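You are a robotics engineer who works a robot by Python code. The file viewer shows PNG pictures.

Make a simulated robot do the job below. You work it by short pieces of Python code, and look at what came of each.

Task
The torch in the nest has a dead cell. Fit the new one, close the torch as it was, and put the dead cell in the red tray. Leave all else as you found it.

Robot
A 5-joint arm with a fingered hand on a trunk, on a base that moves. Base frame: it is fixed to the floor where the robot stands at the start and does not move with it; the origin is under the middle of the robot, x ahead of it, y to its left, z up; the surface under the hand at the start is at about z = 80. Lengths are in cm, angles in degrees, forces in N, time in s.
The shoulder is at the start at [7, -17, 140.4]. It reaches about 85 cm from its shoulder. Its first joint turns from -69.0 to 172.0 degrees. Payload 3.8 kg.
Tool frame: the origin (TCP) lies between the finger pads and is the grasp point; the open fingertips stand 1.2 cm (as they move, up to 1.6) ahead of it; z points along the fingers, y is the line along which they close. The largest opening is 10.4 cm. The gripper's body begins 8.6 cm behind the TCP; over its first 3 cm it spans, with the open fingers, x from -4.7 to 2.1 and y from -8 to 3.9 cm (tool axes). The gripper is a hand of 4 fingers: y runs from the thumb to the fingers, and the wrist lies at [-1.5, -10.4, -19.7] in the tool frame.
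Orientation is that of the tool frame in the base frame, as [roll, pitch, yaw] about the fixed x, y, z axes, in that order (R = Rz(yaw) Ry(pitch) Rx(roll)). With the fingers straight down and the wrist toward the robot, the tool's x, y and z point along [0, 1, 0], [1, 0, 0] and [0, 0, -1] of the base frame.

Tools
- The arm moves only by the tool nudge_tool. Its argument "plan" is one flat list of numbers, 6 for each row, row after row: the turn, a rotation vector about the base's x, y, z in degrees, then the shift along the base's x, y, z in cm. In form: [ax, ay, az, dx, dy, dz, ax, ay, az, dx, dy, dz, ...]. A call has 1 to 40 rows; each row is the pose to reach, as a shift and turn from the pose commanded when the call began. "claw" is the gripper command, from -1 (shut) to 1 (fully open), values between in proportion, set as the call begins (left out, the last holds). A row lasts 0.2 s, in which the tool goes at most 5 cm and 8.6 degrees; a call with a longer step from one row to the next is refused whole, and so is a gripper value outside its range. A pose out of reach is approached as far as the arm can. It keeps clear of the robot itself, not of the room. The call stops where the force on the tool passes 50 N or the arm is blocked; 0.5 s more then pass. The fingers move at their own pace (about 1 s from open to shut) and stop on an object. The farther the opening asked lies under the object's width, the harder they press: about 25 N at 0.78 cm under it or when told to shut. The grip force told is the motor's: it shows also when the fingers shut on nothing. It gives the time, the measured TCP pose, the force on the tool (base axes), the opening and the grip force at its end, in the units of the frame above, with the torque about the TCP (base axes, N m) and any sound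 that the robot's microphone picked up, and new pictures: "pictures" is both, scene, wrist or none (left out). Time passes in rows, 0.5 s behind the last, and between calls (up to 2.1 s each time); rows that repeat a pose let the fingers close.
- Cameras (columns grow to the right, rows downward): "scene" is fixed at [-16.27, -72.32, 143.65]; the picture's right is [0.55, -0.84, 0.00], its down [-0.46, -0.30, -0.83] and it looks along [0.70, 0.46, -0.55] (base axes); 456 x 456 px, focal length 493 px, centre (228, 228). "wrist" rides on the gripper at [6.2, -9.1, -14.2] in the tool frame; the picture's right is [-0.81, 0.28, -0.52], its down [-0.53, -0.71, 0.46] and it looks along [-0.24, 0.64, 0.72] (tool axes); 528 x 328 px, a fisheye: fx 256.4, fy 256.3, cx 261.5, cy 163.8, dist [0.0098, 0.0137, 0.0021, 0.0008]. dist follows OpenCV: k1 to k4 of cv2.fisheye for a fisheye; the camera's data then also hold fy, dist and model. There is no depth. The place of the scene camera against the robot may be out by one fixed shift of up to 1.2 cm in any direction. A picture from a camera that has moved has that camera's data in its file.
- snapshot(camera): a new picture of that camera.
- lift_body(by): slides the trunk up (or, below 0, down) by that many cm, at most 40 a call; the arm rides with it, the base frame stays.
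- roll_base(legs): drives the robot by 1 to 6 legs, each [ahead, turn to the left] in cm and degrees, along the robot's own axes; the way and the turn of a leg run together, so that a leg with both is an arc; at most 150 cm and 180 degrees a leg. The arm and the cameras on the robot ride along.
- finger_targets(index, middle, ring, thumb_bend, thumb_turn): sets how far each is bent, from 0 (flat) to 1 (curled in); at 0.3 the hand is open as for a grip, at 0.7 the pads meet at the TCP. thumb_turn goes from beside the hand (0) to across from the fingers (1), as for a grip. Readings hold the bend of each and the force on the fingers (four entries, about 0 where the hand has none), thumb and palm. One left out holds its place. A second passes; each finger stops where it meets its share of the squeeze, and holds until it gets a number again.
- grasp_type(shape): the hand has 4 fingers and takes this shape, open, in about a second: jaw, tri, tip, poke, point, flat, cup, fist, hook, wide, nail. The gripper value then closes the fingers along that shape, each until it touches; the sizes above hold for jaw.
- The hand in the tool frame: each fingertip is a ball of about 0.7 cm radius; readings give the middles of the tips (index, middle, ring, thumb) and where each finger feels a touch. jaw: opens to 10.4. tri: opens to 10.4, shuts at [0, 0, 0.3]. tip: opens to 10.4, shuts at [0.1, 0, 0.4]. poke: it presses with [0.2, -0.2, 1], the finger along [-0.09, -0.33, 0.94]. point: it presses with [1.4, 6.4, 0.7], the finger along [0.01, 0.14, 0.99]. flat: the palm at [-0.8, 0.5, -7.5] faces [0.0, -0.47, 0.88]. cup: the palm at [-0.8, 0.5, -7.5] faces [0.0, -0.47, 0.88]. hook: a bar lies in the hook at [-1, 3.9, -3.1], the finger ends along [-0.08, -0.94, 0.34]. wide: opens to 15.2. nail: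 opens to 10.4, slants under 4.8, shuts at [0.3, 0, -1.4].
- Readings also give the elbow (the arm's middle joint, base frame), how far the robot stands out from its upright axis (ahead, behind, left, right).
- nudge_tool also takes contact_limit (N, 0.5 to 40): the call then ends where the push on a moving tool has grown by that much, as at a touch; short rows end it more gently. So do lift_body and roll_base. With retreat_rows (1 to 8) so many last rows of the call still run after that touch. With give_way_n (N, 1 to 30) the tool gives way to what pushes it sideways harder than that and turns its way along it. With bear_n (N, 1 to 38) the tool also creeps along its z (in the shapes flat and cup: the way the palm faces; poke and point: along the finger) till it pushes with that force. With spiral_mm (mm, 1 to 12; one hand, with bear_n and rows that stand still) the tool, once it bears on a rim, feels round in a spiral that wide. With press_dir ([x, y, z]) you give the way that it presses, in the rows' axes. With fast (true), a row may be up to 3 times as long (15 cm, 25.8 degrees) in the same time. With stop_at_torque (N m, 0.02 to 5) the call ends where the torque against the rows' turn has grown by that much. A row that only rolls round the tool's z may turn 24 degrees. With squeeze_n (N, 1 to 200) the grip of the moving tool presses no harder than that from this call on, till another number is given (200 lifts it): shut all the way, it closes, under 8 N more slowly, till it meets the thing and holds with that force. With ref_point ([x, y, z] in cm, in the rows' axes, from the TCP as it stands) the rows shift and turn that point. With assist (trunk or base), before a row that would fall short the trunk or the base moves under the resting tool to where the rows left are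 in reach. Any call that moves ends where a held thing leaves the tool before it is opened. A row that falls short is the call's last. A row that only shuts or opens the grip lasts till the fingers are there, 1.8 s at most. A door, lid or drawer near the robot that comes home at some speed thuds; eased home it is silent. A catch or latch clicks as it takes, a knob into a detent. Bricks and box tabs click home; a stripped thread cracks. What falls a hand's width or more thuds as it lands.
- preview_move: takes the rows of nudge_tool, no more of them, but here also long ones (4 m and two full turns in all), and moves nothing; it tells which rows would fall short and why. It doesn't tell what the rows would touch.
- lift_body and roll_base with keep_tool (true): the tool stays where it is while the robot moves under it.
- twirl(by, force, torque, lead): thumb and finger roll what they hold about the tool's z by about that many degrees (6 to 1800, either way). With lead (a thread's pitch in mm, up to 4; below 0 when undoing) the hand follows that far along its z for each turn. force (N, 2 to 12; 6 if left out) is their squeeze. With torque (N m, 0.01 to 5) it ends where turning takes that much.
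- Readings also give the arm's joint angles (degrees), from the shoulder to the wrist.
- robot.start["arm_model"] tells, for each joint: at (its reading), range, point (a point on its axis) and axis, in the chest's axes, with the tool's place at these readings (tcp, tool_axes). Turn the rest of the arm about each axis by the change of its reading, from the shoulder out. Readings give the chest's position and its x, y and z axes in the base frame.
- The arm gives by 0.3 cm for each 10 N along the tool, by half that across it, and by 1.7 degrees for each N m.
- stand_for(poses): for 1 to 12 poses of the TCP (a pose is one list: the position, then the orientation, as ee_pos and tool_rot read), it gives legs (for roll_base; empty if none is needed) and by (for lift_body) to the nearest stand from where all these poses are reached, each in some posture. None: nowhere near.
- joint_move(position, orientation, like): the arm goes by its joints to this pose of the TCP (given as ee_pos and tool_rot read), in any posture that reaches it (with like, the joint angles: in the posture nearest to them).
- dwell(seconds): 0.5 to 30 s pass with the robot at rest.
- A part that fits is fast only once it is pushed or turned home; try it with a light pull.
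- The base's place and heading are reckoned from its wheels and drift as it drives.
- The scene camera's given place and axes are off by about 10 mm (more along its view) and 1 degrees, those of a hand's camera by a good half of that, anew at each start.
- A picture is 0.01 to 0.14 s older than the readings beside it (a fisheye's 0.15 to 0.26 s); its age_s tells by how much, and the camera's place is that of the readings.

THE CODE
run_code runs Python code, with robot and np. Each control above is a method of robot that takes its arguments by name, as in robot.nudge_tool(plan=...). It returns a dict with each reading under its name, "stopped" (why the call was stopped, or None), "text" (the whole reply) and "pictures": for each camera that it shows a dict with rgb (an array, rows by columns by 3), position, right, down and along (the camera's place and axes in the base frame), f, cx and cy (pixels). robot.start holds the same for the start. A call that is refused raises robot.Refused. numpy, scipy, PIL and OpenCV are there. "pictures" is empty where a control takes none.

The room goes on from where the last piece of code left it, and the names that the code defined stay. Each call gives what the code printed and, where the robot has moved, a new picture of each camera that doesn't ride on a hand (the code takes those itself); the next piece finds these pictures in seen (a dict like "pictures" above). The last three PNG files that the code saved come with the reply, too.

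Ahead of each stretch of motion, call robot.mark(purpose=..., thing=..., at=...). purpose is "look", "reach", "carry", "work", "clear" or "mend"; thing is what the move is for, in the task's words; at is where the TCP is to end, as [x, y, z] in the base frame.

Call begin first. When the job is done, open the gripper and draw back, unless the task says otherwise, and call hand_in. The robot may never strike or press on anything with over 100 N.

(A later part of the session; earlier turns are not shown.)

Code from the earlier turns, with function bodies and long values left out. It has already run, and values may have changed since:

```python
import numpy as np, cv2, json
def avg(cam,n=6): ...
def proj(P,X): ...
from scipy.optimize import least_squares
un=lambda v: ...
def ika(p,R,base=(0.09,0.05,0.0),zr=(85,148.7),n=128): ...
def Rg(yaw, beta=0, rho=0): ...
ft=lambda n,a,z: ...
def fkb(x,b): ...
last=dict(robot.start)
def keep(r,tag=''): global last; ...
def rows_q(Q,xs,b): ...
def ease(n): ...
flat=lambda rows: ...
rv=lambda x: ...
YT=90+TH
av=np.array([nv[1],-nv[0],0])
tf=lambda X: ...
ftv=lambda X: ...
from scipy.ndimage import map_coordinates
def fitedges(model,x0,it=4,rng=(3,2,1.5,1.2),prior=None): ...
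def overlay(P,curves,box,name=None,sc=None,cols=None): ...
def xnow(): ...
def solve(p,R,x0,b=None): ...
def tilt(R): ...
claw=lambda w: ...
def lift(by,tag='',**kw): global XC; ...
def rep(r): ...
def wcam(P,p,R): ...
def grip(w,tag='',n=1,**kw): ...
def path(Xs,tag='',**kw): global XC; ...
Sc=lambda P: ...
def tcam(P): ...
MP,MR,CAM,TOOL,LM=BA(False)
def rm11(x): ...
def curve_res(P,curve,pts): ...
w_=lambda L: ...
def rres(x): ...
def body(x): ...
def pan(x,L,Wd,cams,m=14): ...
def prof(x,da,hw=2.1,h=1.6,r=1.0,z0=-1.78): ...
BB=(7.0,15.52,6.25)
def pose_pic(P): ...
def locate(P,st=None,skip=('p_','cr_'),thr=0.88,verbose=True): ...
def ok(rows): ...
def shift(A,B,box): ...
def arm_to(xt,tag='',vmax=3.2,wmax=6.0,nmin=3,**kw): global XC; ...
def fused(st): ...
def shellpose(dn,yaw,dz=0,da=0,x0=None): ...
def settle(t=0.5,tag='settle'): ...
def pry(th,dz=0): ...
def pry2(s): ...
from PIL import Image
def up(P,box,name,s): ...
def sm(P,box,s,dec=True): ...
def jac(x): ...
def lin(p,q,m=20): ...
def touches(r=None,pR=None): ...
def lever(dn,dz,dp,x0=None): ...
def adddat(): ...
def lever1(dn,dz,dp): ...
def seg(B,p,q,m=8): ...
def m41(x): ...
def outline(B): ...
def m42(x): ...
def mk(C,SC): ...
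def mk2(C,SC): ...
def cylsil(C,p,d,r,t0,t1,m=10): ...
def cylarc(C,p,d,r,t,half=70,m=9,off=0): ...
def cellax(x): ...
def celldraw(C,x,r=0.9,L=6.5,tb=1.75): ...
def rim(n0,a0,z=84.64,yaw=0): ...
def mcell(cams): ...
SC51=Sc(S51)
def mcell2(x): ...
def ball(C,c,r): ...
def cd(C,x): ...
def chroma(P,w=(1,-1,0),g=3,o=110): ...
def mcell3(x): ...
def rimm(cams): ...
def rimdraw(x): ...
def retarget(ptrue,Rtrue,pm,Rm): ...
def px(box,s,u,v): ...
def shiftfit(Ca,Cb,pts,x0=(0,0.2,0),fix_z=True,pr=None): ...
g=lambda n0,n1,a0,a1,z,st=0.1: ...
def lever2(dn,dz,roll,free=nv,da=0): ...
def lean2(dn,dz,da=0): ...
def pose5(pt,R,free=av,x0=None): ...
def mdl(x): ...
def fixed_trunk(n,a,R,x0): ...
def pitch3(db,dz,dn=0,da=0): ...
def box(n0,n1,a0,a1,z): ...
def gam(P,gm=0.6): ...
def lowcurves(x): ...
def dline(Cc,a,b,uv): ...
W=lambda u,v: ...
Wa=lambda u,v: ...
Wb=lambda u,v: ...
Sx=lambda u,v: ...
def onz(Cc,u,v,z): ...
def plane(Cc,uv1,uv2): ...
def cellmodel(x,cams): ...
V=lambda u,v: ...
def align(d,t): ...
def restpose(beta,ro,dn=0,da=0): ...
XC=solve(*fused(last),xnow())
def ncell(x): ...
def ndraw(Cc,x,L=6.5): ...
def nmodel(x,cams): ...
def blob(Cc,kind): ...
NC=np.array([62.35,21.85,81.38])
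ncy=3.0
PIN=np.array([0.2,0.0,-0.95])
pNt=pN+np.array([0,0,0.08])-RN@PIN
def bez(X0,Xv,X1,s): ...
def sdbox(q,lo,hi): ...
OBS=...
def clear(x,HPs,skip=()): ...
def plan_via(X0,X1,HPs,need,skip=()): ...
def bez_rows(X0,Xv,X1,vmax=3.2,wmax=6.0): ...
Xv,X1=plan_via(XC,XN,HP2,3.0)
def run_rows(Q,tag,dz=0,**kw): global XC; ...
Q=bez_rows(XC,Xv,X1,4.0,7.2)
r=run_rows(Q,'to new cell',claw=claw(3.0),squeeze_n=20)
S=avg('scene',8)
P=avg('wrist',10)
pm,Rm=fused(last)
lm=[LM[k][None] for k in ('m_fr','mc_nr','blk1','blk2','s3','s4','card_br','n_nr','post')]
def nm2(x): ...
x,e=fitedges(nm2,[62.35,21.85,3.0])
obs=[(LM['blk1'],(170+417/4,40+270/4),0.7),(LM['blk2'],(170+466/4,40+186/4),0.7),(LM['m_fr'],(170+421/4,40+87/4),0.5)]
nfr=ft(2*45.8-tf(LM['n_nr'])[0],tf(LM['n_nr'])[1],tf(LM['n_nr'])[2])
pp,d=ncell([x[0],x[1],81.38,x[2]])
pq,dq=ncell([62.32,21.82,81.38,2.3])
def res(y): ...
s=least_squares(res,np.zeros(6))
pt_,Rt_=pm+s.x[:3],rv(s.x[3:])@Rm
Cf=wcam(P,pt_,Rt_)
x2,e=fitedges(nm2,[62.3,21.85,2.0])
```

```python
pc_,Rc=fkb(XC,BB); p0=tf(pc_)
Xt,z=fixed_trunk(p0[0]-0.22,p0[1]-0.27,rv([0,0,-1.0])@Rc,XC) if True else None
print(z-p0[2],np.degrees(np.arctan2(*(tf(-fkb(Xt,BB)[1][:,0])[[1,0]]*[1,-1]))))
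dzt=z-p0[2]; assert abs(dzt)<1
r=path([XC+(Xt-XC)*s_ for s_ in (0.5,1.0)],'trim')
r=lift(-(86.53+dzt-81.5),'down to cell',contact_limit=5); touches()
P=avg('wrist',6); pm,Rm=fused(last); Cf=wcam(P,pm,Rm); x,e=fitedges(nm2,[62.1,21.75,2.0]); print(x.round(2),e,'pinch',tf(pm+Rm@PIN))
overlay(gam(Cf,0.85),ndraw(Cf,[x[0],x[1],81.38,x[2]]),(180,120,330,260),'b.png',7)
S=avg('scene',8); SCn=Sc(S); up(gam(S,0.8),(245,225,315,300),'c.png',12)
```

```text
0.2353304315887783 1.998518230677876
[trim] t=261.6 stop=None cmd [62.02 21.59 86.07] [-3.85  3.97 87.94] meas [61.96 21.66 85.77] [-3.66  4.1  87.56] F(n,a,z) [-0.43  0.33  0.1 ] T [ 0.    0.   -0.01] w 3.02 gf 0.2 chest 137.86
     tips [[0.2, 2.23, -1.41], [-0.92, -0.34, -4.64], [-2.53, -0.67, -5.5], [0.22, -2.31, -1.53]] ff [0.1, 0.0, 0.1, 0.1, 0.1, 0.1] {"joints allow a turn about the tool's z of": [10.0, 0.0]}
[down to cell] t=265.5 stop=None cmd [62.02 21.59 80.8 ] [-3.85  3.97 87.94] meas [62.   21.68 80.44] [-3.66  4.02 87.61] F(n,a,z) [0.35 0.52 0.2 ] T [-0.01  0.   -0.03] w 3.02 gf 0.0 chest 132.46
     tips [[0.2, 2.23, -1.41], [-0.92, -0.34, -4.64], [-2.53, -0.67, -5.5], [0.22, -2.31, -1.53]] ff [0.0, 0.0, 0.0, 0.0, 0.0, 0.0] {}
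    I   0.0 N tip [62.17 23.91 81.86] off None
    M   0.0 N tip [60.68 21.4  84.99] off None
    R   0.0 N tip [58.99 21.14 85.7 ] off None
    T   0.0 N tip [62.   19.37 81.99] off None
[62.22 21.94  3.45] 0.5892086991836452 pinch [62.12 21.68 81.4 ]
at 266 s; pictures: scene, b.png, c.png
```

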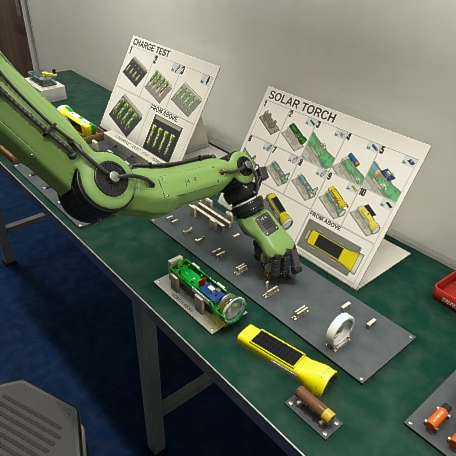

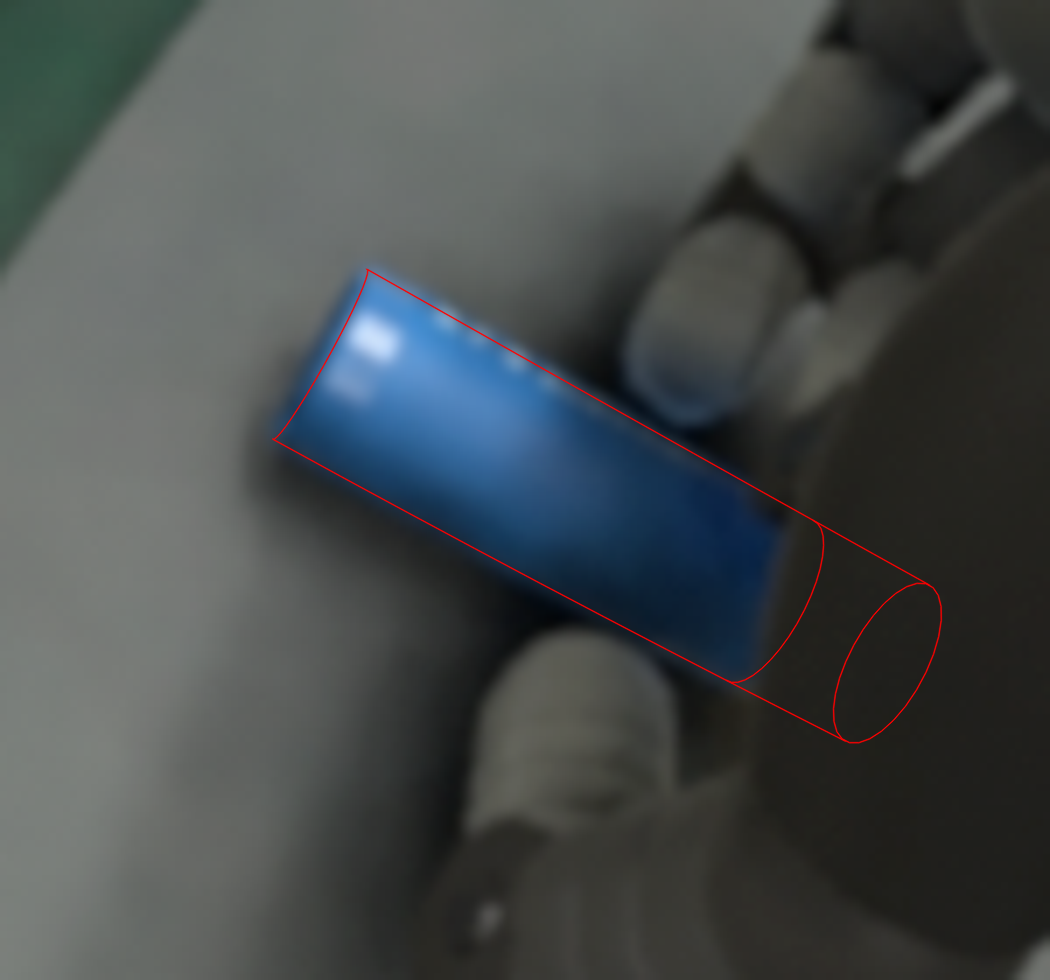

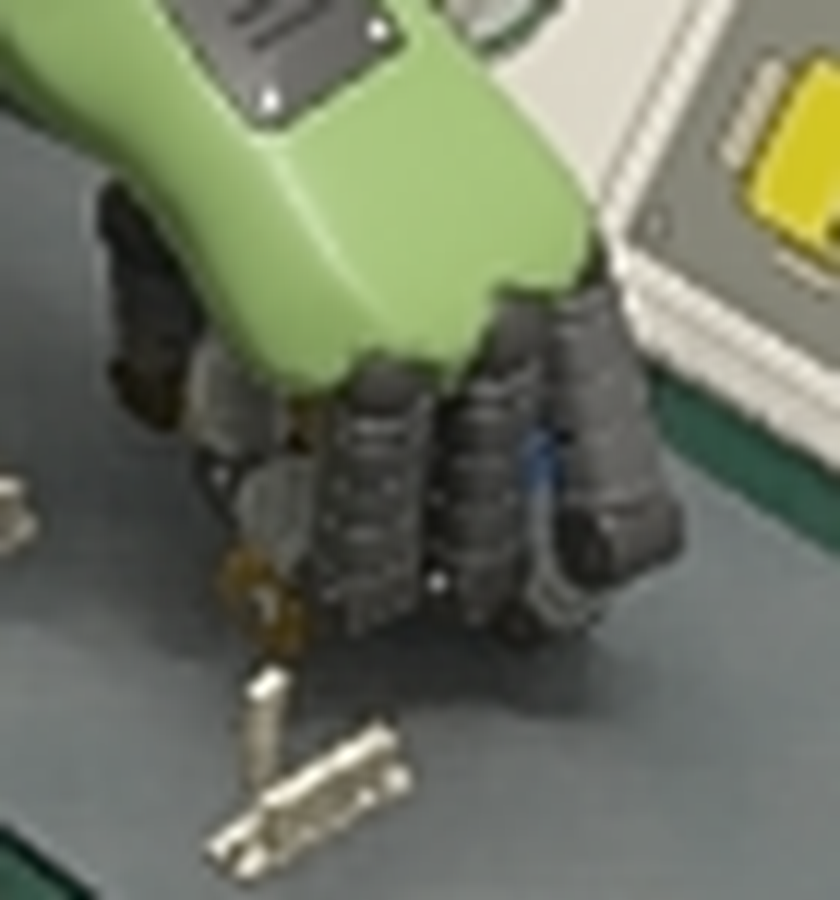

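```python
r=grip(None,'close new cell',n=4,squeeze_n=18); touches()
if min(r['finger forces'][0],r['finger forces'][4])>1.5 and r['grip_width']>0.9:
    robot.mark(purpose='carry',thing='new cell',at=ft(45.8,15.1,83.9).round(1).tolist())
    r=lift(10.0,'lift new cell'); touches()
P=avg('wrist',8); up(gam(P,0.85),(180,120,330,260),'b.png',7)
S=avg('scene',8); SCn=Sc(S); up(gam(S,0.8),(235,195,325,300),'c.png',9)
```

```text
[close new cell] t=267.4 stop=None cmd [62.02 21.59 80.8 ] [-3.85  3.97 87.94] meas [62.01 21.68 80.47] [-3.66  4.03 87.64] F(n,a,z) [-0.34 -0.84 -0.1 ] T [ 0.02 -0.03 -0.03] w 1.13 gf 17.9 chest 132.47
     tips [[0.99, 1.22, -1.28], [-0.96, -0.37, -5.49], [-2.52, -0.6, -6.3], [0.17, -1.53, -1.45]] ff [15.8, 0.0, 0.0, 0.1, 15.6, 0.0] {'mean force': [-0.06, -0.14, 0.1], 'touch': [[0.88, 0.73, -0.96], None, None, [0.71, -0.99, -0.89]], "joints allow a turn about the tool's z of": [10.0, 0.0]}
    I  15.8 N tip [62.94 22.87 81.83] off [-0.1  -0.49 -0.33]
    M   0.0 N tip [60.57 21.38 85.86] off None
    R   0.0 N tip [58.94 21.22 86.53] off None
    T  15.6 N tip [62.   20.15 81.93] off [ 0.61  0.51 -0.51]
[lift new cell] t=269.1 stop=None cmd [62.02 21.59 90.8 ] [-3.85  3.97 87.94] meas [61.97 21.63 90.41] [-3.84  3.95 87.72] F(n,a,z) [-0.52 -0.37 -0.5 ] T [-0.01 -0.01  0.02] w 1.03 gf 18.1 chest 142.16
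     tips [[0.26, 1.3, -1.35], [-0.92, -0.24, -5.77], [-2.54, -0.44, -6.49], [0.29, -1.48, -1.49]] ff [15.9, 0.0, 0.0, 0.0, 15.5, 0.0] {'touch': [[0.1, 0.72, -0.91], None, None, [0.17, -0.88, -0.96]]}
    I  15.9 N tip [62.17 22.92 91.77] off [-0.14 -0.57 -0.45]
    M   0.0 N tip [60.55 21.44 96.07] off None
    R   0.0 N tip [58.86 21.31 96.65] off None
    T  15.5 N tip [62.08 20.15 91.91] off [-0.05  0.6  -0.54]
at 269 s; pictures: scene, b.png, c.png
```

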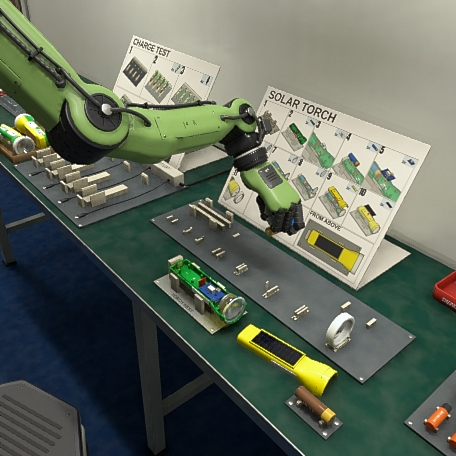

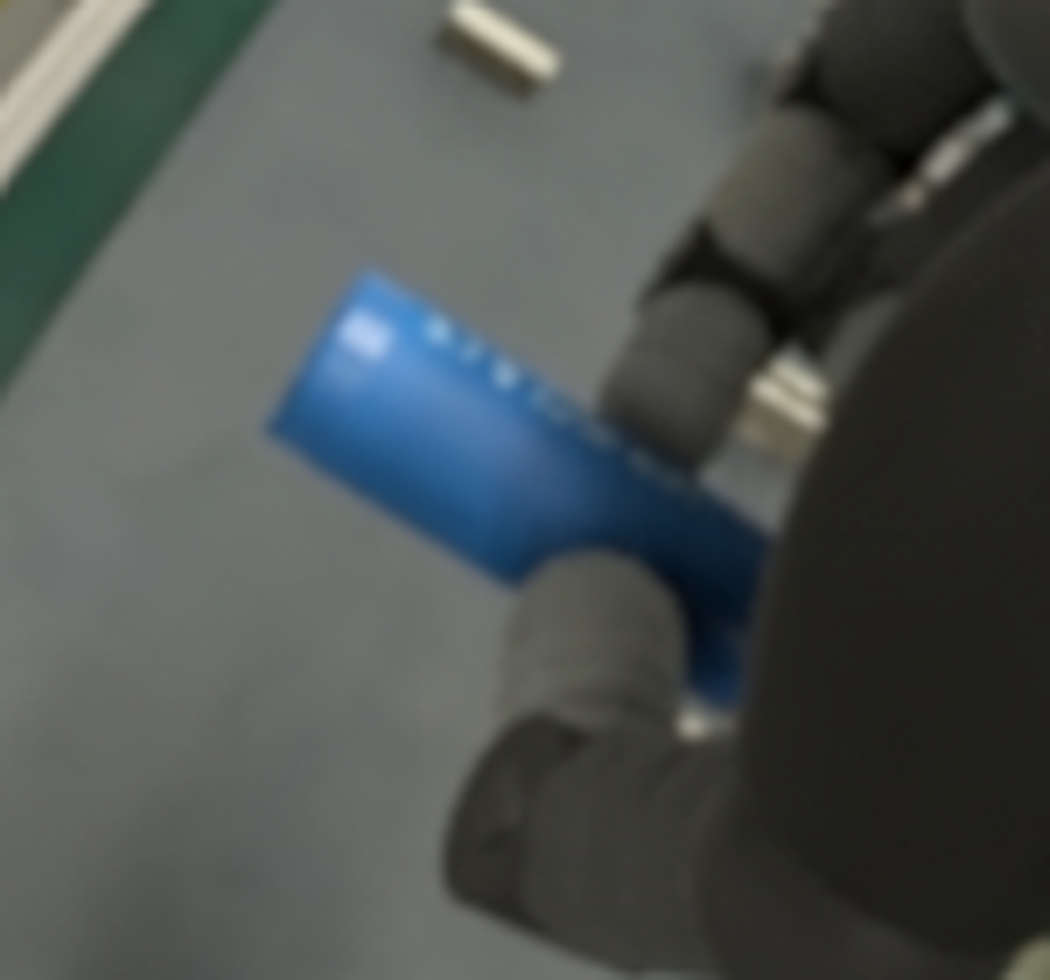

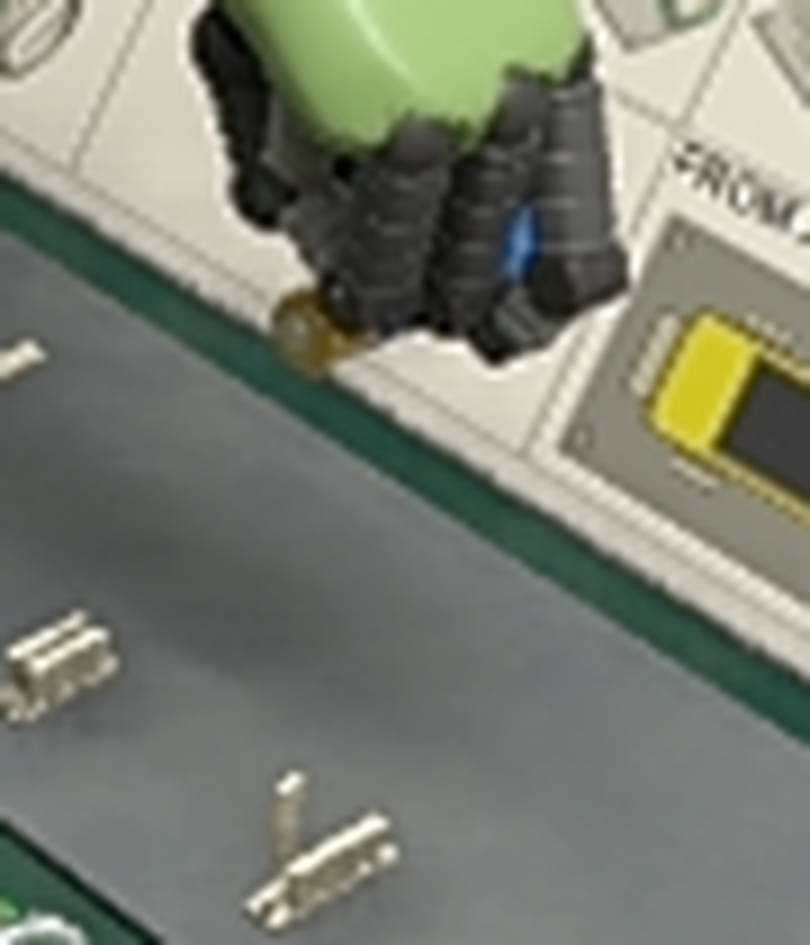

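```python
P=avg('wrist',12); S=avg('scene',14); SCn=Sc(S); pm,Rm=fused(last); Cf=wcam(P,pm,Rm)
def toolcell(y,p,R):  # y=(x,y,z of centre, yaw, pitch) in the tool frame; axis toward the orange end
    d=un(np.array([-1,np.tan(np.radians(y[3])),np.tan(np.radians(y[4]))])); return p+R@y[:3],R@d
def tdraw(Cc,y,p,R): 
    pp,d=toolcell(y,p,R); return cylsil(Cc,pp,d,0.9,-3.25,3.25)+[cylarc(Cc,pp,d,0.9,-3.25,90,20),cylarc(Cc,pp,d,0.9,1.8,90,20),cylarc(Cc,pp,d,0.9,3.25,180,30)]
def tm(y):
    pp,d=toolcell(y,pm,Rm); s1,s2=cylsil(Cf,pp,d,0.9,-3.1,-0.7,14); s3,s4=cylsil(Cf,pp,d,0.9,0.75,1.3,4)
    return [(Cf,s1),(Cf,s2),(Cf,cylarc(Cf,pp,d,0.9,-3.25,75,12))]
Cch=dict(Cf)
y0=np.array([0.2,-0.08,-0.95,0,-5.0])
y,e=fitedges(tm,y0,prior=lambda y:np.array([(y[1]+0.08)/0.03,(y[4]+5)/0.5])); print(y.round(2),e)
overlay(gam(Cf,0.85),tdraw(Cf,y,pm,Rm),(200,140,310,235),'b.png',10)
overlay(gam(SCn,0.8),tdraw(SCn,y,pm,Rm),(255,205,310,245),'c.png',18)
```

```text
[ 0.37 -0.08 -1.02 -4.01 -5.  ] 0.34991257996941866
at 269 s; pictures: b.png, c.png
```

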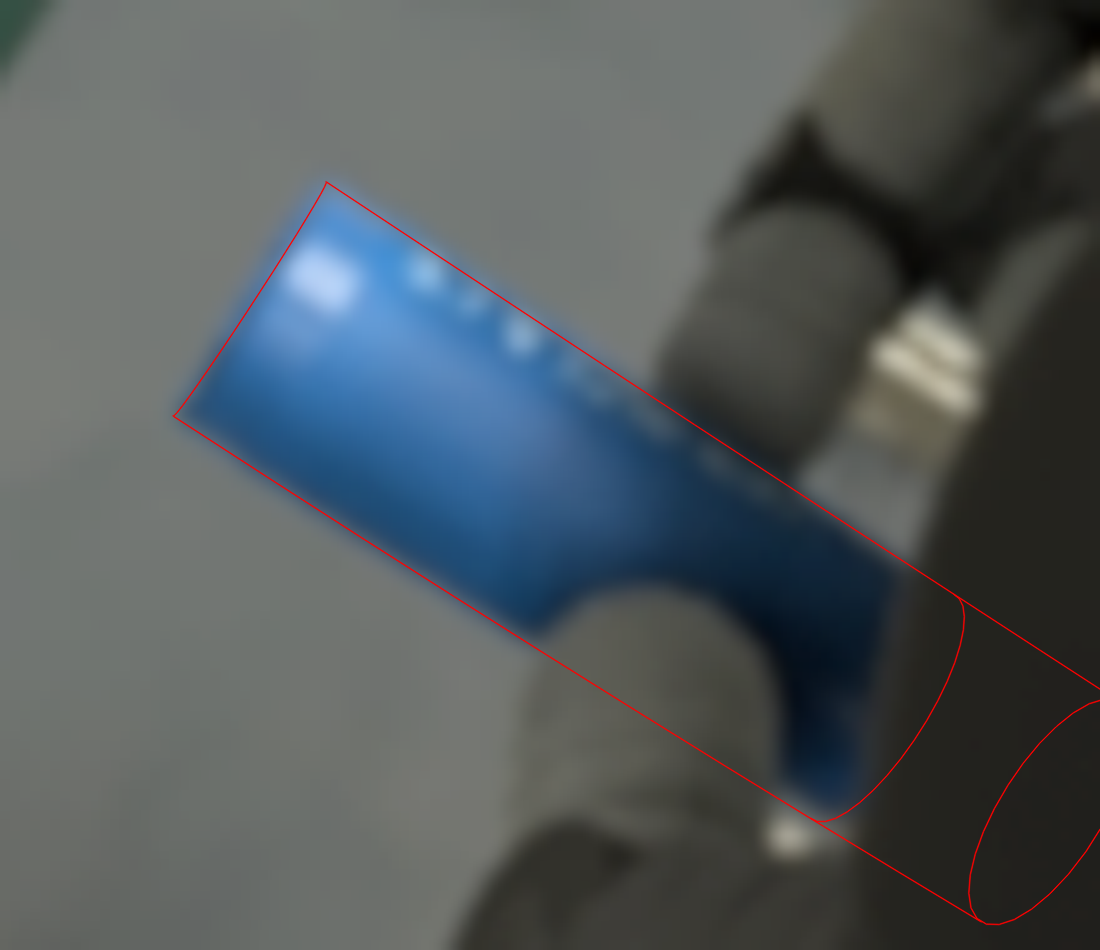

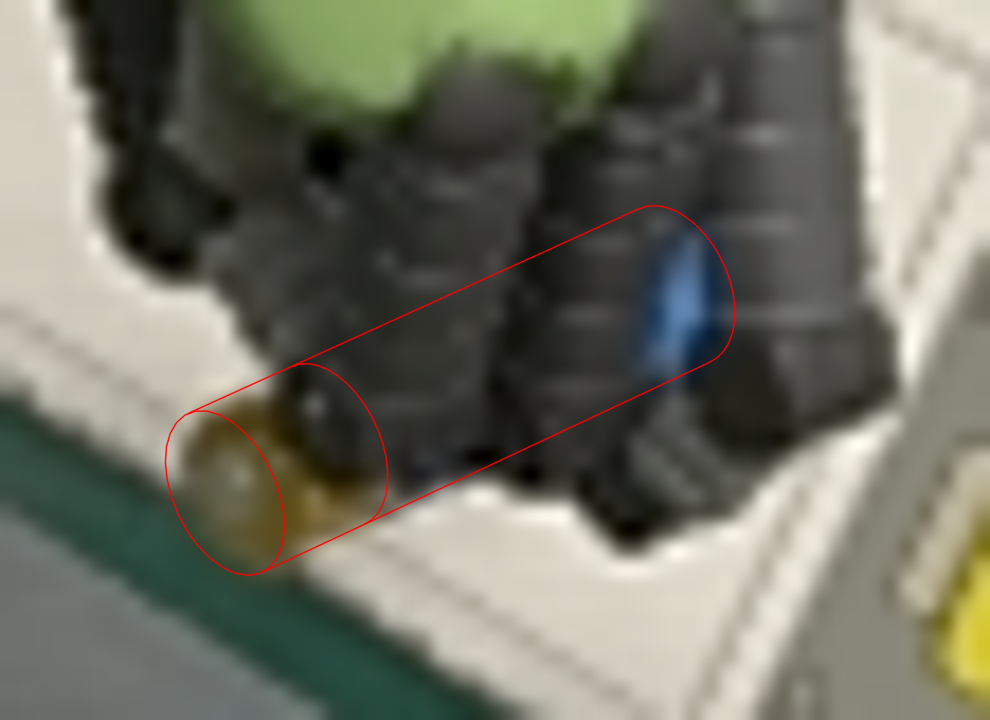

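```python
YC=y.copy(); SC2=SCn
def shift2(Ca,Cb,pts,x0=(0,-0.3,0)):
    from scipy.ndimage import gaussian_filter
    ua=proj(Ca,pts); fa=gaussian_filter(Ca['f32'],(0.4,0.4,0)); fb=gaussian_filter(Cb['f32'],(0.4,0.4,0))
    A=np.stack([map_coordinates(fa[:,:,c],[ua[:,1]-.5,ua[:,0]-.5],order=1) for c in range(3)],1); A=(A-A.mean(0))/A.std(); best=[]
    for dn in np.arange(-0.5,0.51,0.04)+x0[0]:
        for da in np.arange(-0.6,0.61,0.04)+x0[1]:
            ub=proj(Cb,pts+ftv([dn,da,0])); Bv=np.stack([map_coordinates(fb[:,:,c],[ub[:,1]-.5,ub[:,0]-.5],order=1) for c in range(3)],1)
            best.append((np.mean((A-(Bv-Bv.mean(0))/Bv.std())**2),dn,da))
    return np.round(min(best),3)
print('PCB',shift2(SC51,SC2,g(44.4,47.2,19.8,23.6,84.9,0.15)))
print('lens',shift2(SC51,SC2,np.array([ft(45.78+r_*np.cos(t),28.3,84.64+r_*np.sin(t)) for r_ in (2.2,2.4,2.6,2.8) for t in np.linspace(0,6.28,60)])))
print('tail',shift2(SC51,SC2,np.vstack([g(43.6,44.3,11.3,14.5,84.64),g(47.3,47.95,11.3,14.5,84.64)])))
tiles=[np.array(Image.fromarray(gam(Cc,0.75)['rgb']).crop((165,252,252,328)).resize((87*7,76*7),Image.LANCZOS)) for Cc in (SC51,SC2)]
Image.fromarray(np.hstack(tiles)).save('a.png')
```

```text
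PCB [ 0.03  0.06 -0.22]
lens [ 0.17  0.1  -0.26]
tail [ 0.19 -0.06 -0.06]
at 269 s; pictures: a.png
```

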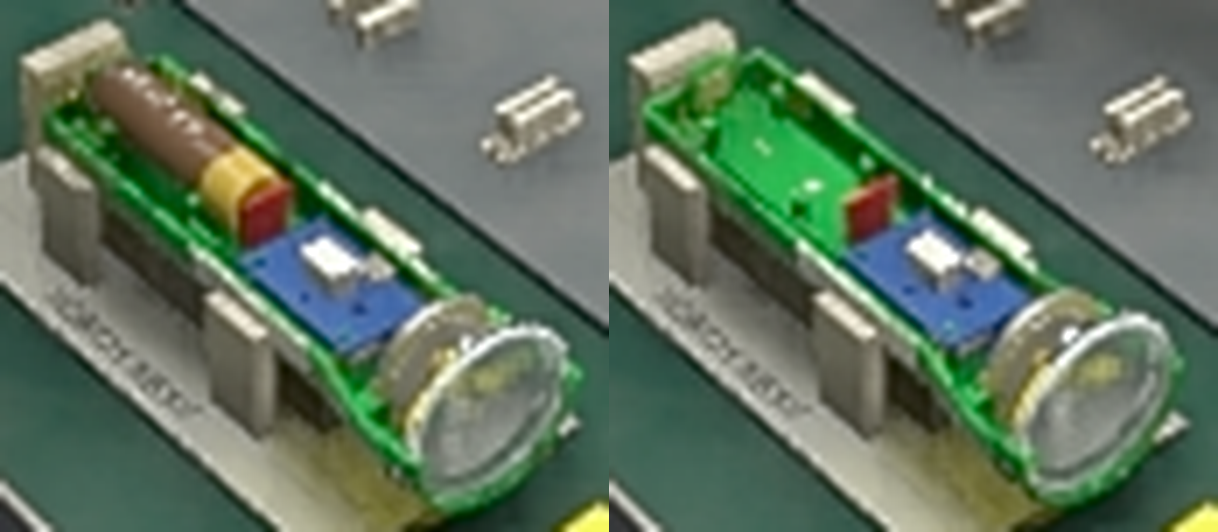

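```python
SEAT=np.array([45.77,15.17,84.8])
def cell_target(y,seat,yaw=0.0,ro=0.0):
    R0_=Rg(YT,5,0); _,d0=toolcell(y,np.zeros(3),R0_); t=ftv([np.sin(np.radians(yaw)),np.cos(np.radians(yaw)),0])
    Rr=rv(av*ro)@align(d0,t)@R0_; return ft(*seat)-Rr@y[:3],Rr
pS,RS=cell_target(YC,SEAT); sols=ika(pS,RS,BB); print(tf(pS),tilt(RS),[(s_[0].round(0).tolist(),round(s_[1])) for s_ in sols])
XSEAT=sols[0][0]
HP3=np.array([[0,0,0],[3.7,0,0.2],[-3,0,-0.3],[0,2.5,-0.7],[0,-3,-0.7],[-3.3,3,-2.5],[6.2,-9.1,-12],[-4.7,-8,-8.6],[2.1,3.9,-8.6],[-1.5,-10.4,-15]])
OBS['torch']=([42.9,10,80],[48.8,23.5,85.8]); OBS['head']=([42.9,23.5,80],[48.8,28.5,87.3]); OBS['racks']=([54,-8,80],[68,19,82.9])
for s_ in np.linspace(0,1,9):
    x_=XC+(np.r_[XSEAT[:5],XC[5]]-XC)*s_; print(tf(fkb(x_,BB)[0]).round(1),round(clear(x_,HP3),1),end=' | ')
Xv,X1=plan_via(XC,XSEAT,HP3,2.8); Q=bez_rows(XC,Xv,X1,3.6,6.5); print('\n',Xv.round(0),len(Q))
for q in Q[::2]: p_,R_=fkb(q,BB); print(q[:5].round(0),tf(p_).round(1),round(clear(q,HP3),1),tf(R_[:,2]).round(2))
rows=rows_q(Q,XC,BB)
for dz in (-0.5,-0.25,0,0.25,0.5):
    R_=rows.copy(); R_[:,5]+=dz*np.minimum(1,ease(len(rows))*1.5); print(dz,ok(R_))
```

```text
[45.87 15.44 83.75] [ 0.17  5.   -4.  ] [([-50.0, 66.0, 101.0, -18.0, 83.0, 136.0], 16)]
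[62.  21.6 90.8] 8.2 | [61.3 24.4 90.8] 8.0 | [60.5 26.2 91.1] 8.4 | [59.6 26.8 91.4] 8.7 | [58.3 26.2 91.6] 8.5 | [56.5 24.5 91.5] 6.8 | [53.9 22.1 91.3] 5.4 | [50.4 18.9 90.9] 4.3 | [45.9 15.5 90.6] 4.8 | 
 [-17.  45.  89. -49.  93. 142.] 26
[ 11.  38.  66. -82. 102.] [62.  21.6 90.8] 8.2 [ 0.09 -0.   -1.  ]
[ 10.  38.  67. -80. 101.] [62.  21.8 90.7] 8.0 [ 0.1   0.   -0.99]
[  7.  39.  69. -77. 100.] [61.9 22.  90.5] 7.8 [ 0.12  0.01 -0.99]
[  3.  40.  72. -73.  99.] [61.7 22.2 90.3] 7.5 [ 0.15  0.01 -0.99]
[ -3.  42.  76. -66.  97.] [61.2 22.4 90.2] 7.3 [ 0.18  0.01 -0.98]
[-10.  45.  81. -58.  95.] [60.1 22.2 90.3] 7.4 [ 0.2   0.01 -0.98]
[-18.  48.  86. -49.  93.] [58.4 21.5 90.5] 7.7 [ 0.21 -0.01 -0.98]
[-27.  53.  90. -41.  90.] [56.  20.3 90.7] 6.6 [ 0.19 -0.03 -0.98]
[-35.  57.  94. -33.  88.] [53.3 18.9 90.7] 5.2 [ 0.15 -0.05 -0.99]
[-41.  60.  97. -27.  86.] [50.6 17.5 90.7] 4.7 [ 0.1  -0.07 -0.99]
[-45.  63.  99. -22.  85.] [48.4 16.5 90.7] 4.9 [ 0.05 -0.08 -1.  ]
[-48.  65. 100. -20.  84.] [47.  15.9 90.6] 4.8 [ 0.02 -0.08 -1.  ]
[-50.  66. 100. -18.  83.] [46.2 15.6 90.6] 4.8 [ 0.   -0.09 -1.  ]
-0.5 (False, "would fall short: row 23, 24, 25, 26 (row 23: the arm can't take that pose from this posture; short by 0.7 cm and 2.0 degrees; no ")
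-0.25 (True, 'every row is in reach')
0 (True, 'every row is in reach')
0.25 (True, 'every row is in reach')
0.5 (True, 'every row is in reach')
at 269 s; pictures: scene
```

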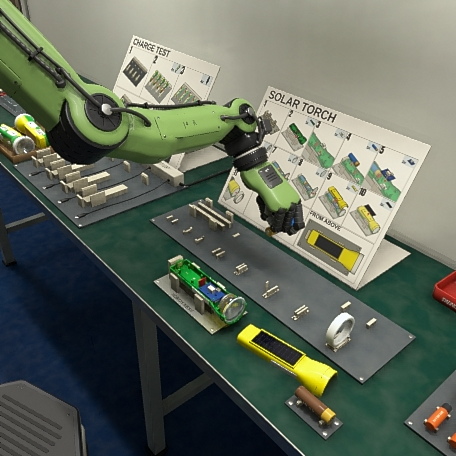

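```python
robot.mark(purpose='carry',thing='new cell',at=pS.round(1).tolist())
r=run_rows(Q,'carry new cell',dz=0.1)
pm,Rm=fused(r)
if np.linalg.norm((tf(pm)-tf(pS))[:2])<0.7 and r['finger forces'][0]>5:
    r=lift(tf(pS)[2]+2.5-tf(pm)[2],'over seat'); touches()
P=avg('wrist',10); C,p,R=locate(P,last); S=avg('scene',12); SCn=Sc(S)
seatd=celldraw(C,np.r_[SEAT,0,0])
overlay(gam(C,0.8),tdraw(C,YC,p,R)+seatd[:3],(175,130,320,260),'b.png',7,cols=[(255,0,0)]*5+[(255,255,0)]*3)
overlay(gam(SCn,0.75),tdraw(SCn,YC,p,R),(160,240,235,310),'c.png',13)
pp,d=toolcell(YC,p,R); print(tf(pp),tf(d).round(3))
```

```text
[carry new cell] t=274.9 stop=None cmd [45.87 15.46 90.72] [ 0.17  4.99 -3.99] meas [45.83 15.56 90.41] [ 0.03  4.77 -3.93] F(n,a,z) [ 0.1  -0.03  0.6 ] T [0.01 0.02 0.02] w 1.0 gf 17.8 chest 142.49
     tips [[0.32, 1.22, -1.36], [-0.92, -0.24, -5.77], [-2.52, -0.47, -6.52], [0.34, -1.55, -1.5]] ff [16.4, 0.0, 0.0, 0.1, 16.1, 0.1] {'touch': [[-0.04, 0.83, -0.91], None, None, [0.01, -0.95, -1.06]], "joints allow a turn about the tool's z of": [0.0, 0.0]}
[over seat] t=276.0 stop=None cmd [45.87 15.46 86.56] [ 0.17  4.99 -3.99] meas [45.87 15.51 86.25] [ 0.14  4.79 -3.88] F(n,a,z) [0.34 0.11 0.1 ] T [ 0.03 -0.01  0.01] w 1.01 gf 18.0 chest 138.18
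     tips [[0.42, 1.23, -1.31], [-0.92, -0.24, -5.77], [-2.52, -0.47, -6.52], [0.18, -1.44, -1.54]] ff [16.2, 0.0, 0.0, 0.0, 15.9, 0.1] {'touch': [[-0.01, 0.71, -0.92], None, None, [0.11, -1.0, -0.99]]}
    I  16.2 N tip [47.08 15.11 87.59] off [-0.49  0.43 -0.42]
    M   0.0 N tip [45.72 16.92 91.92] off None
    R   0.0 N tip [45.61 18.59 92.54] off None
    T  15.9 N tip [44.43 15.55 87.8 ] off [ 0.44 -0.01 -0.55]
locate 12 pts med 0.28 bad [('m_fl', np.float64(2.9)), ('mc_nl', np.float64(0.7))] [45.93 15.44 86.24] [ 0.18  4.74 -3.74] | reading [45.8  15.36 86.37] [ 0.22  4.81 -4.03]
[45.84 15.17 87.29] [-0.    1.    0.01]
at 276 s; pictures: scene, b.png, c.png
```

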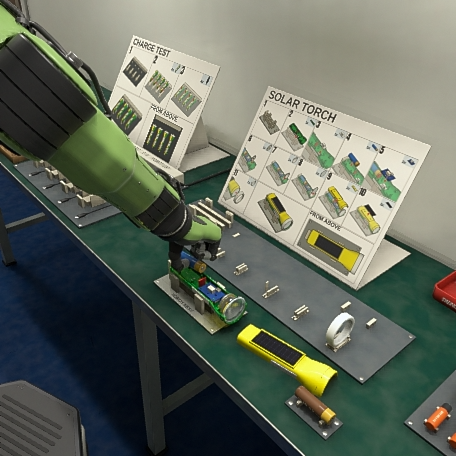

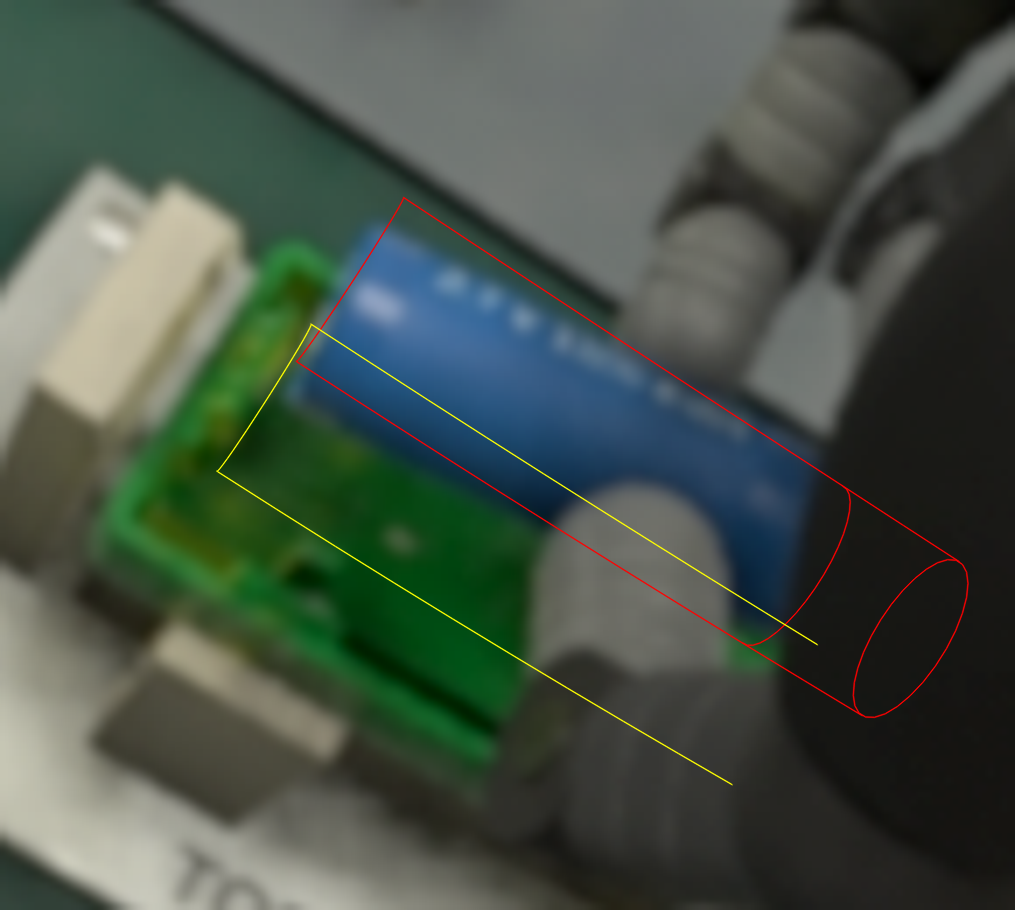

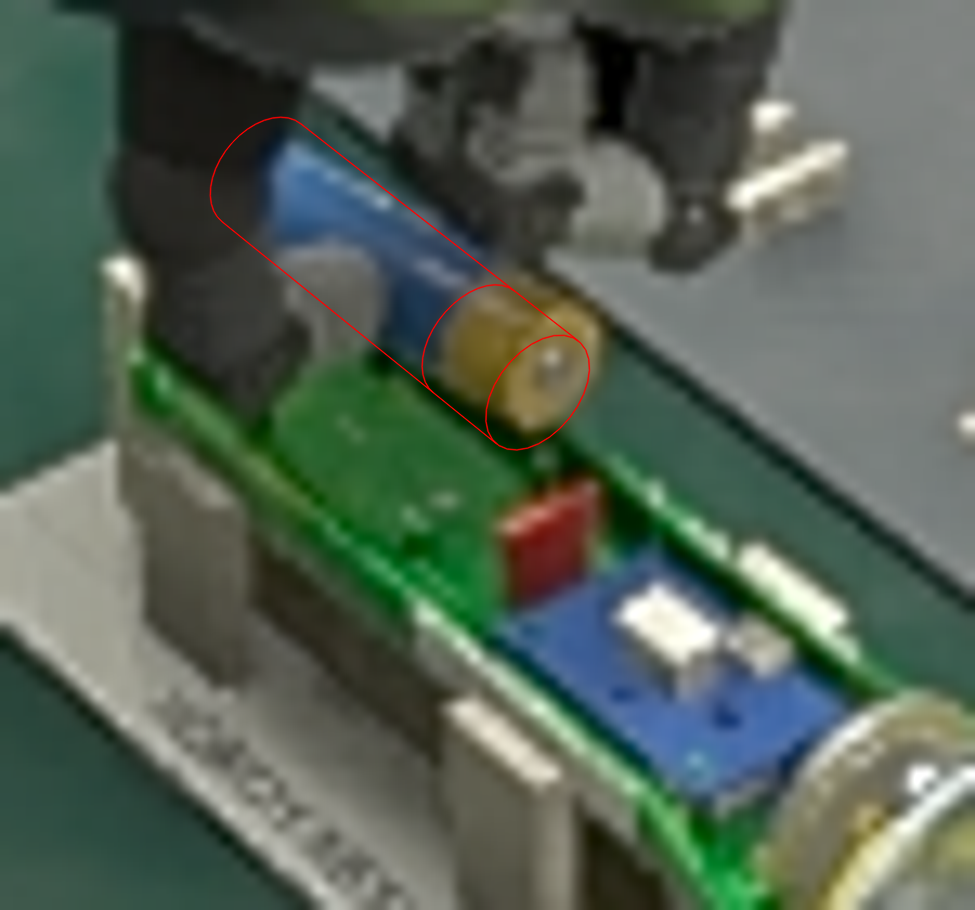

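```python
def fitcell(C,SCn,p,R,y0,yc=None,show=True):
    T=np.array(last['fingertips']); yc=(T[0,1]+T[3,1])/2+0.02 if yc is None else yc
    Sy=chroma(SCn,(0.5,0.5,-1),2.0,100)
    def tm(y):
        pp,d=toolcell(y,p,R); s1,s2=cylsil(C,pp,d,0.9,-3.1,-0.7,14)
        out=[(C,s1),(C,s2),(C,cylarc(C,pp,d,0.9,-3.25,75,12))]
        out+=[(Sy,c) for c in cylsil(SCn,pp,d,0.9,2.0,3.1,6)]+[(Sy,cylarc(SCn,pp,d,0.9,3.25,65,8,180)),(Sy,cylarc(SCn,pp,d,0.9,1.8,60,8))]
        return out
    y,e=fitedges(tm,y0,rng=(5,3,2,1.5,1.2),it=5,prior=lambda y:np.array([(y[1]-yc)/0.04])); pp,d=toolcell(y,p,R)
    print('tool',y.round(2),'rms %.2f'%e,'centre',tf(pp),'yaw %.1f pitch %.1f'%(np.degrees(np.arcsin(tf(d)[0])),np.degrees(np.arcsin(d[2]))),'ends',tf(pp-3.25*d),tf(pp+3.25*d))
    if show:
        overlay(gam(C,0.8),tdraw(C,y,p,R),(175,130,320,260),'b.png',7); overlay(gam(SCn,0.75),tdraw(SCn,y,p,R),(160,240,235,310),'c.png',13)
    return y
YC=fitcell(C,SCn,p,R,np.array([0.4,-0.08,-1.02,0.5,-7.0]))
```

```text
tool [ 0.61 -0.05 -0.94  5.76 -2.34] rms 0.43 centre [45.85 14.92 87.23] yaw 9.5 pitch -2.4 ends [45.31 11.72 87.36] [46.39 18.12 87.09]
at 276 s; pictures: b.png, c.png
```

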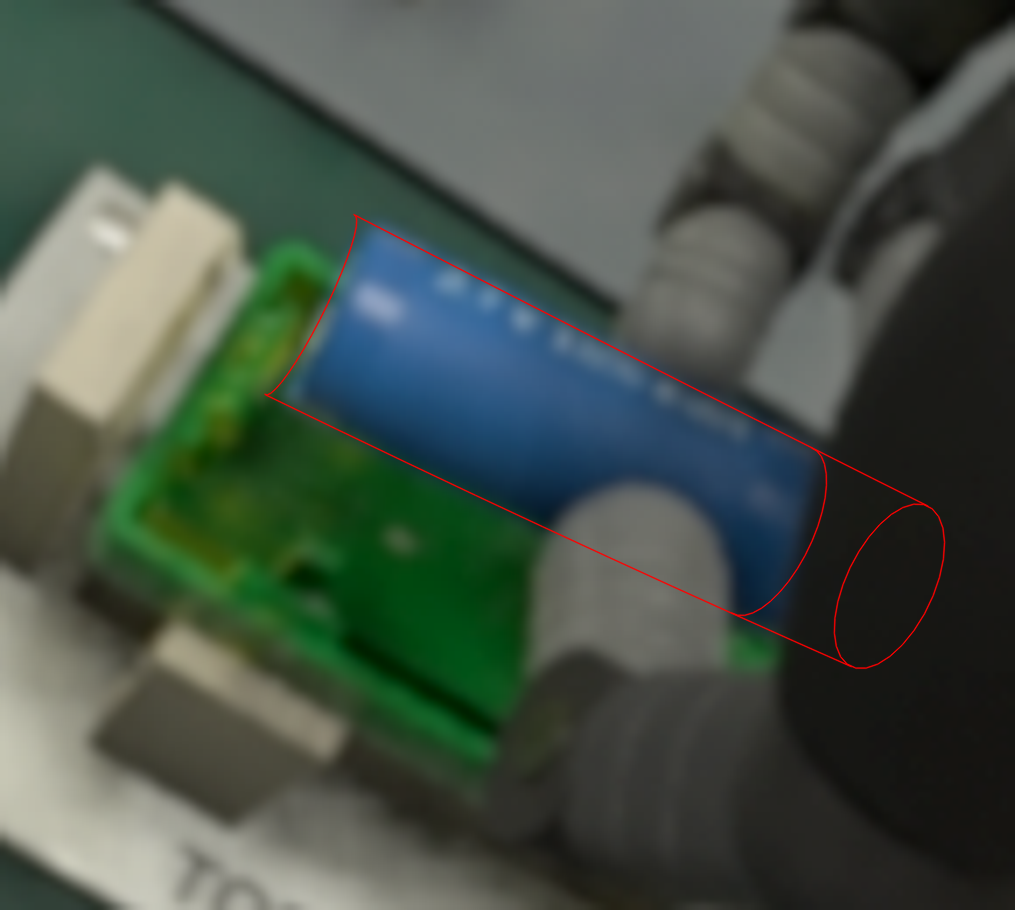

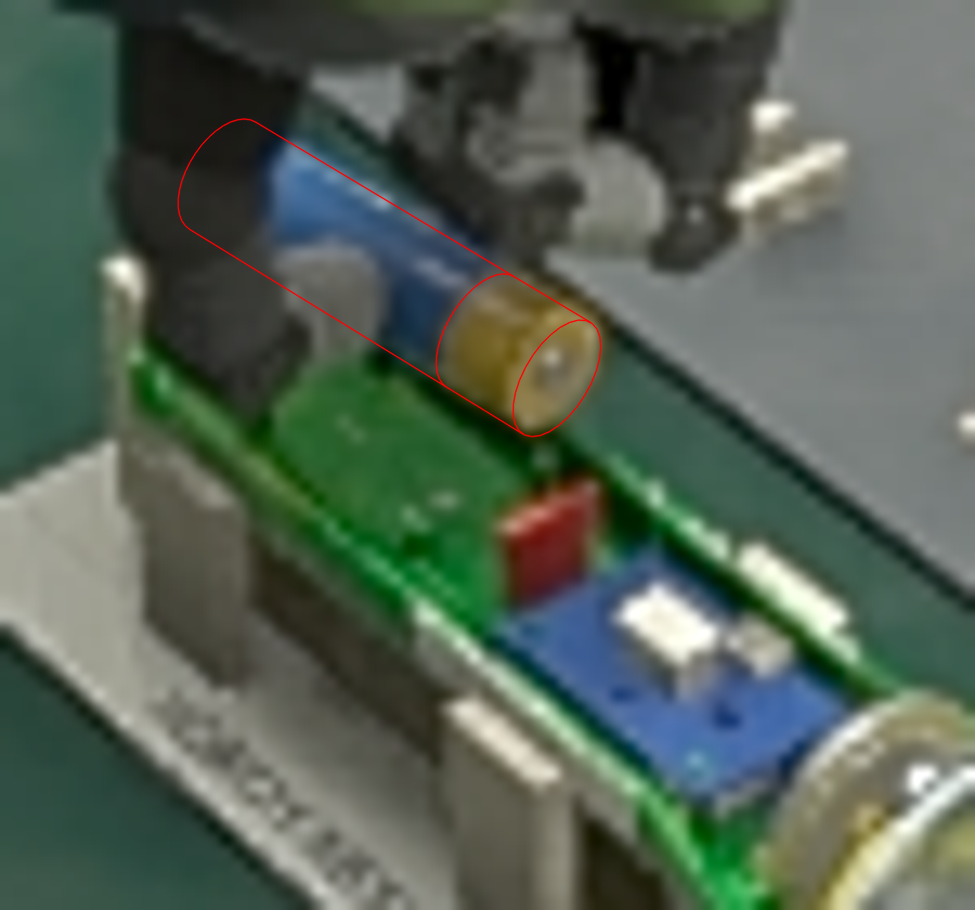

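```python
def fitcell(C,SCn,p,R,y0,pitch0=-5.0,sp=1.5,show=True):
    T=np.array(last['fingertips']); yc=(T[0,1]+T[3,1])/2+0.02
    Sy=chroma(SCn,(0.5,0.5,-1),2.0,100); Cb=chroma(C,(-0.5,-0.5,1),2.0,100)
    def tm(y):
        pp,d=toolcell(y,p,R); s1,s2=cylsil(C,pp,d,0.9,-3.1,-0.7,14)
        out=[(Cb,s1),(Cb,s2),(Cb,cylarc(C,pp,d,0.9,-3.25,75,14))]
        out+=[(Sy,c) for c in cylsil(SCn,pp,d,0.9,2.0,3.1,6)]+[(Sy,cylarc(SCn,pp,d,0.9,3.25,65,8,180)),(Sy,cylarc(SCn,pp,d,0.9,1.8,60,8))]
        return out
    y,e=fitedges(tm,y0,rng=(3,2,1.5,1.2),it=4,prior=lambda y:np.array([(y[1]-yc)/0.04,0.3*(y[4]-pitch0)/sp])); pp,d=toolcell(y,p,R)
    print('tool',y.round(2),'rms %.2f'%e,'centre',tf(pp),'yaw %.1f pitch %.1f'%(np.degrees(np.arcsin(tf(d)[0])),np.degrees(np.arcsin(d[2]))),'ends',tf(pp-3.25*d),tf(pp+3.25*d))
    if show:
        overlay(gam(C,0.8),tdraw(C,y,p,R),(175,130,320,260),'b.png',7); overlay(gam(SCn,0.75),tdraw(SCn,y,p,R),(160,240,235,310),'c.png',13)
    return y
for sp in (10,0.3): fitcell(C,SCn,p,R,np.array([0.45,-0.08,-1.0,3,-5.0]),sp=sp,show=False)
YC=fitcell(C,SCn,p,R,np.array([0.45,-0.08,-1.0,3,-5.0]),sp=1)
```

```text
tool [ 0.59 -0.07 -1.    5.98 -1.74] rms 0.44 centre [45.84 14.95 87.29] yaw 9.7 pitch -3.0 ends [45.29 11.75 87.46] [46.38 18.15 87.12]
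tool [ 0.5  -0.07 -1.01  3.82 -4.79] rms 0.46 centre [45.84 15.03 87.29] yaw 7.6 pitch 0.1 ends [45.41 11.81 87.28] [46.27 18.25 87.29]
tool [ 0.54 -0.07 -1.01  4.94 -3.28] rms 0.45 centre [45.84 14.99 87.29] yaw 8.7 pitch -1.5 ends [45.35 11.78 87.37] [46.33 18.2  87.21]
at 276 s; pictures: b.png, c.png
```

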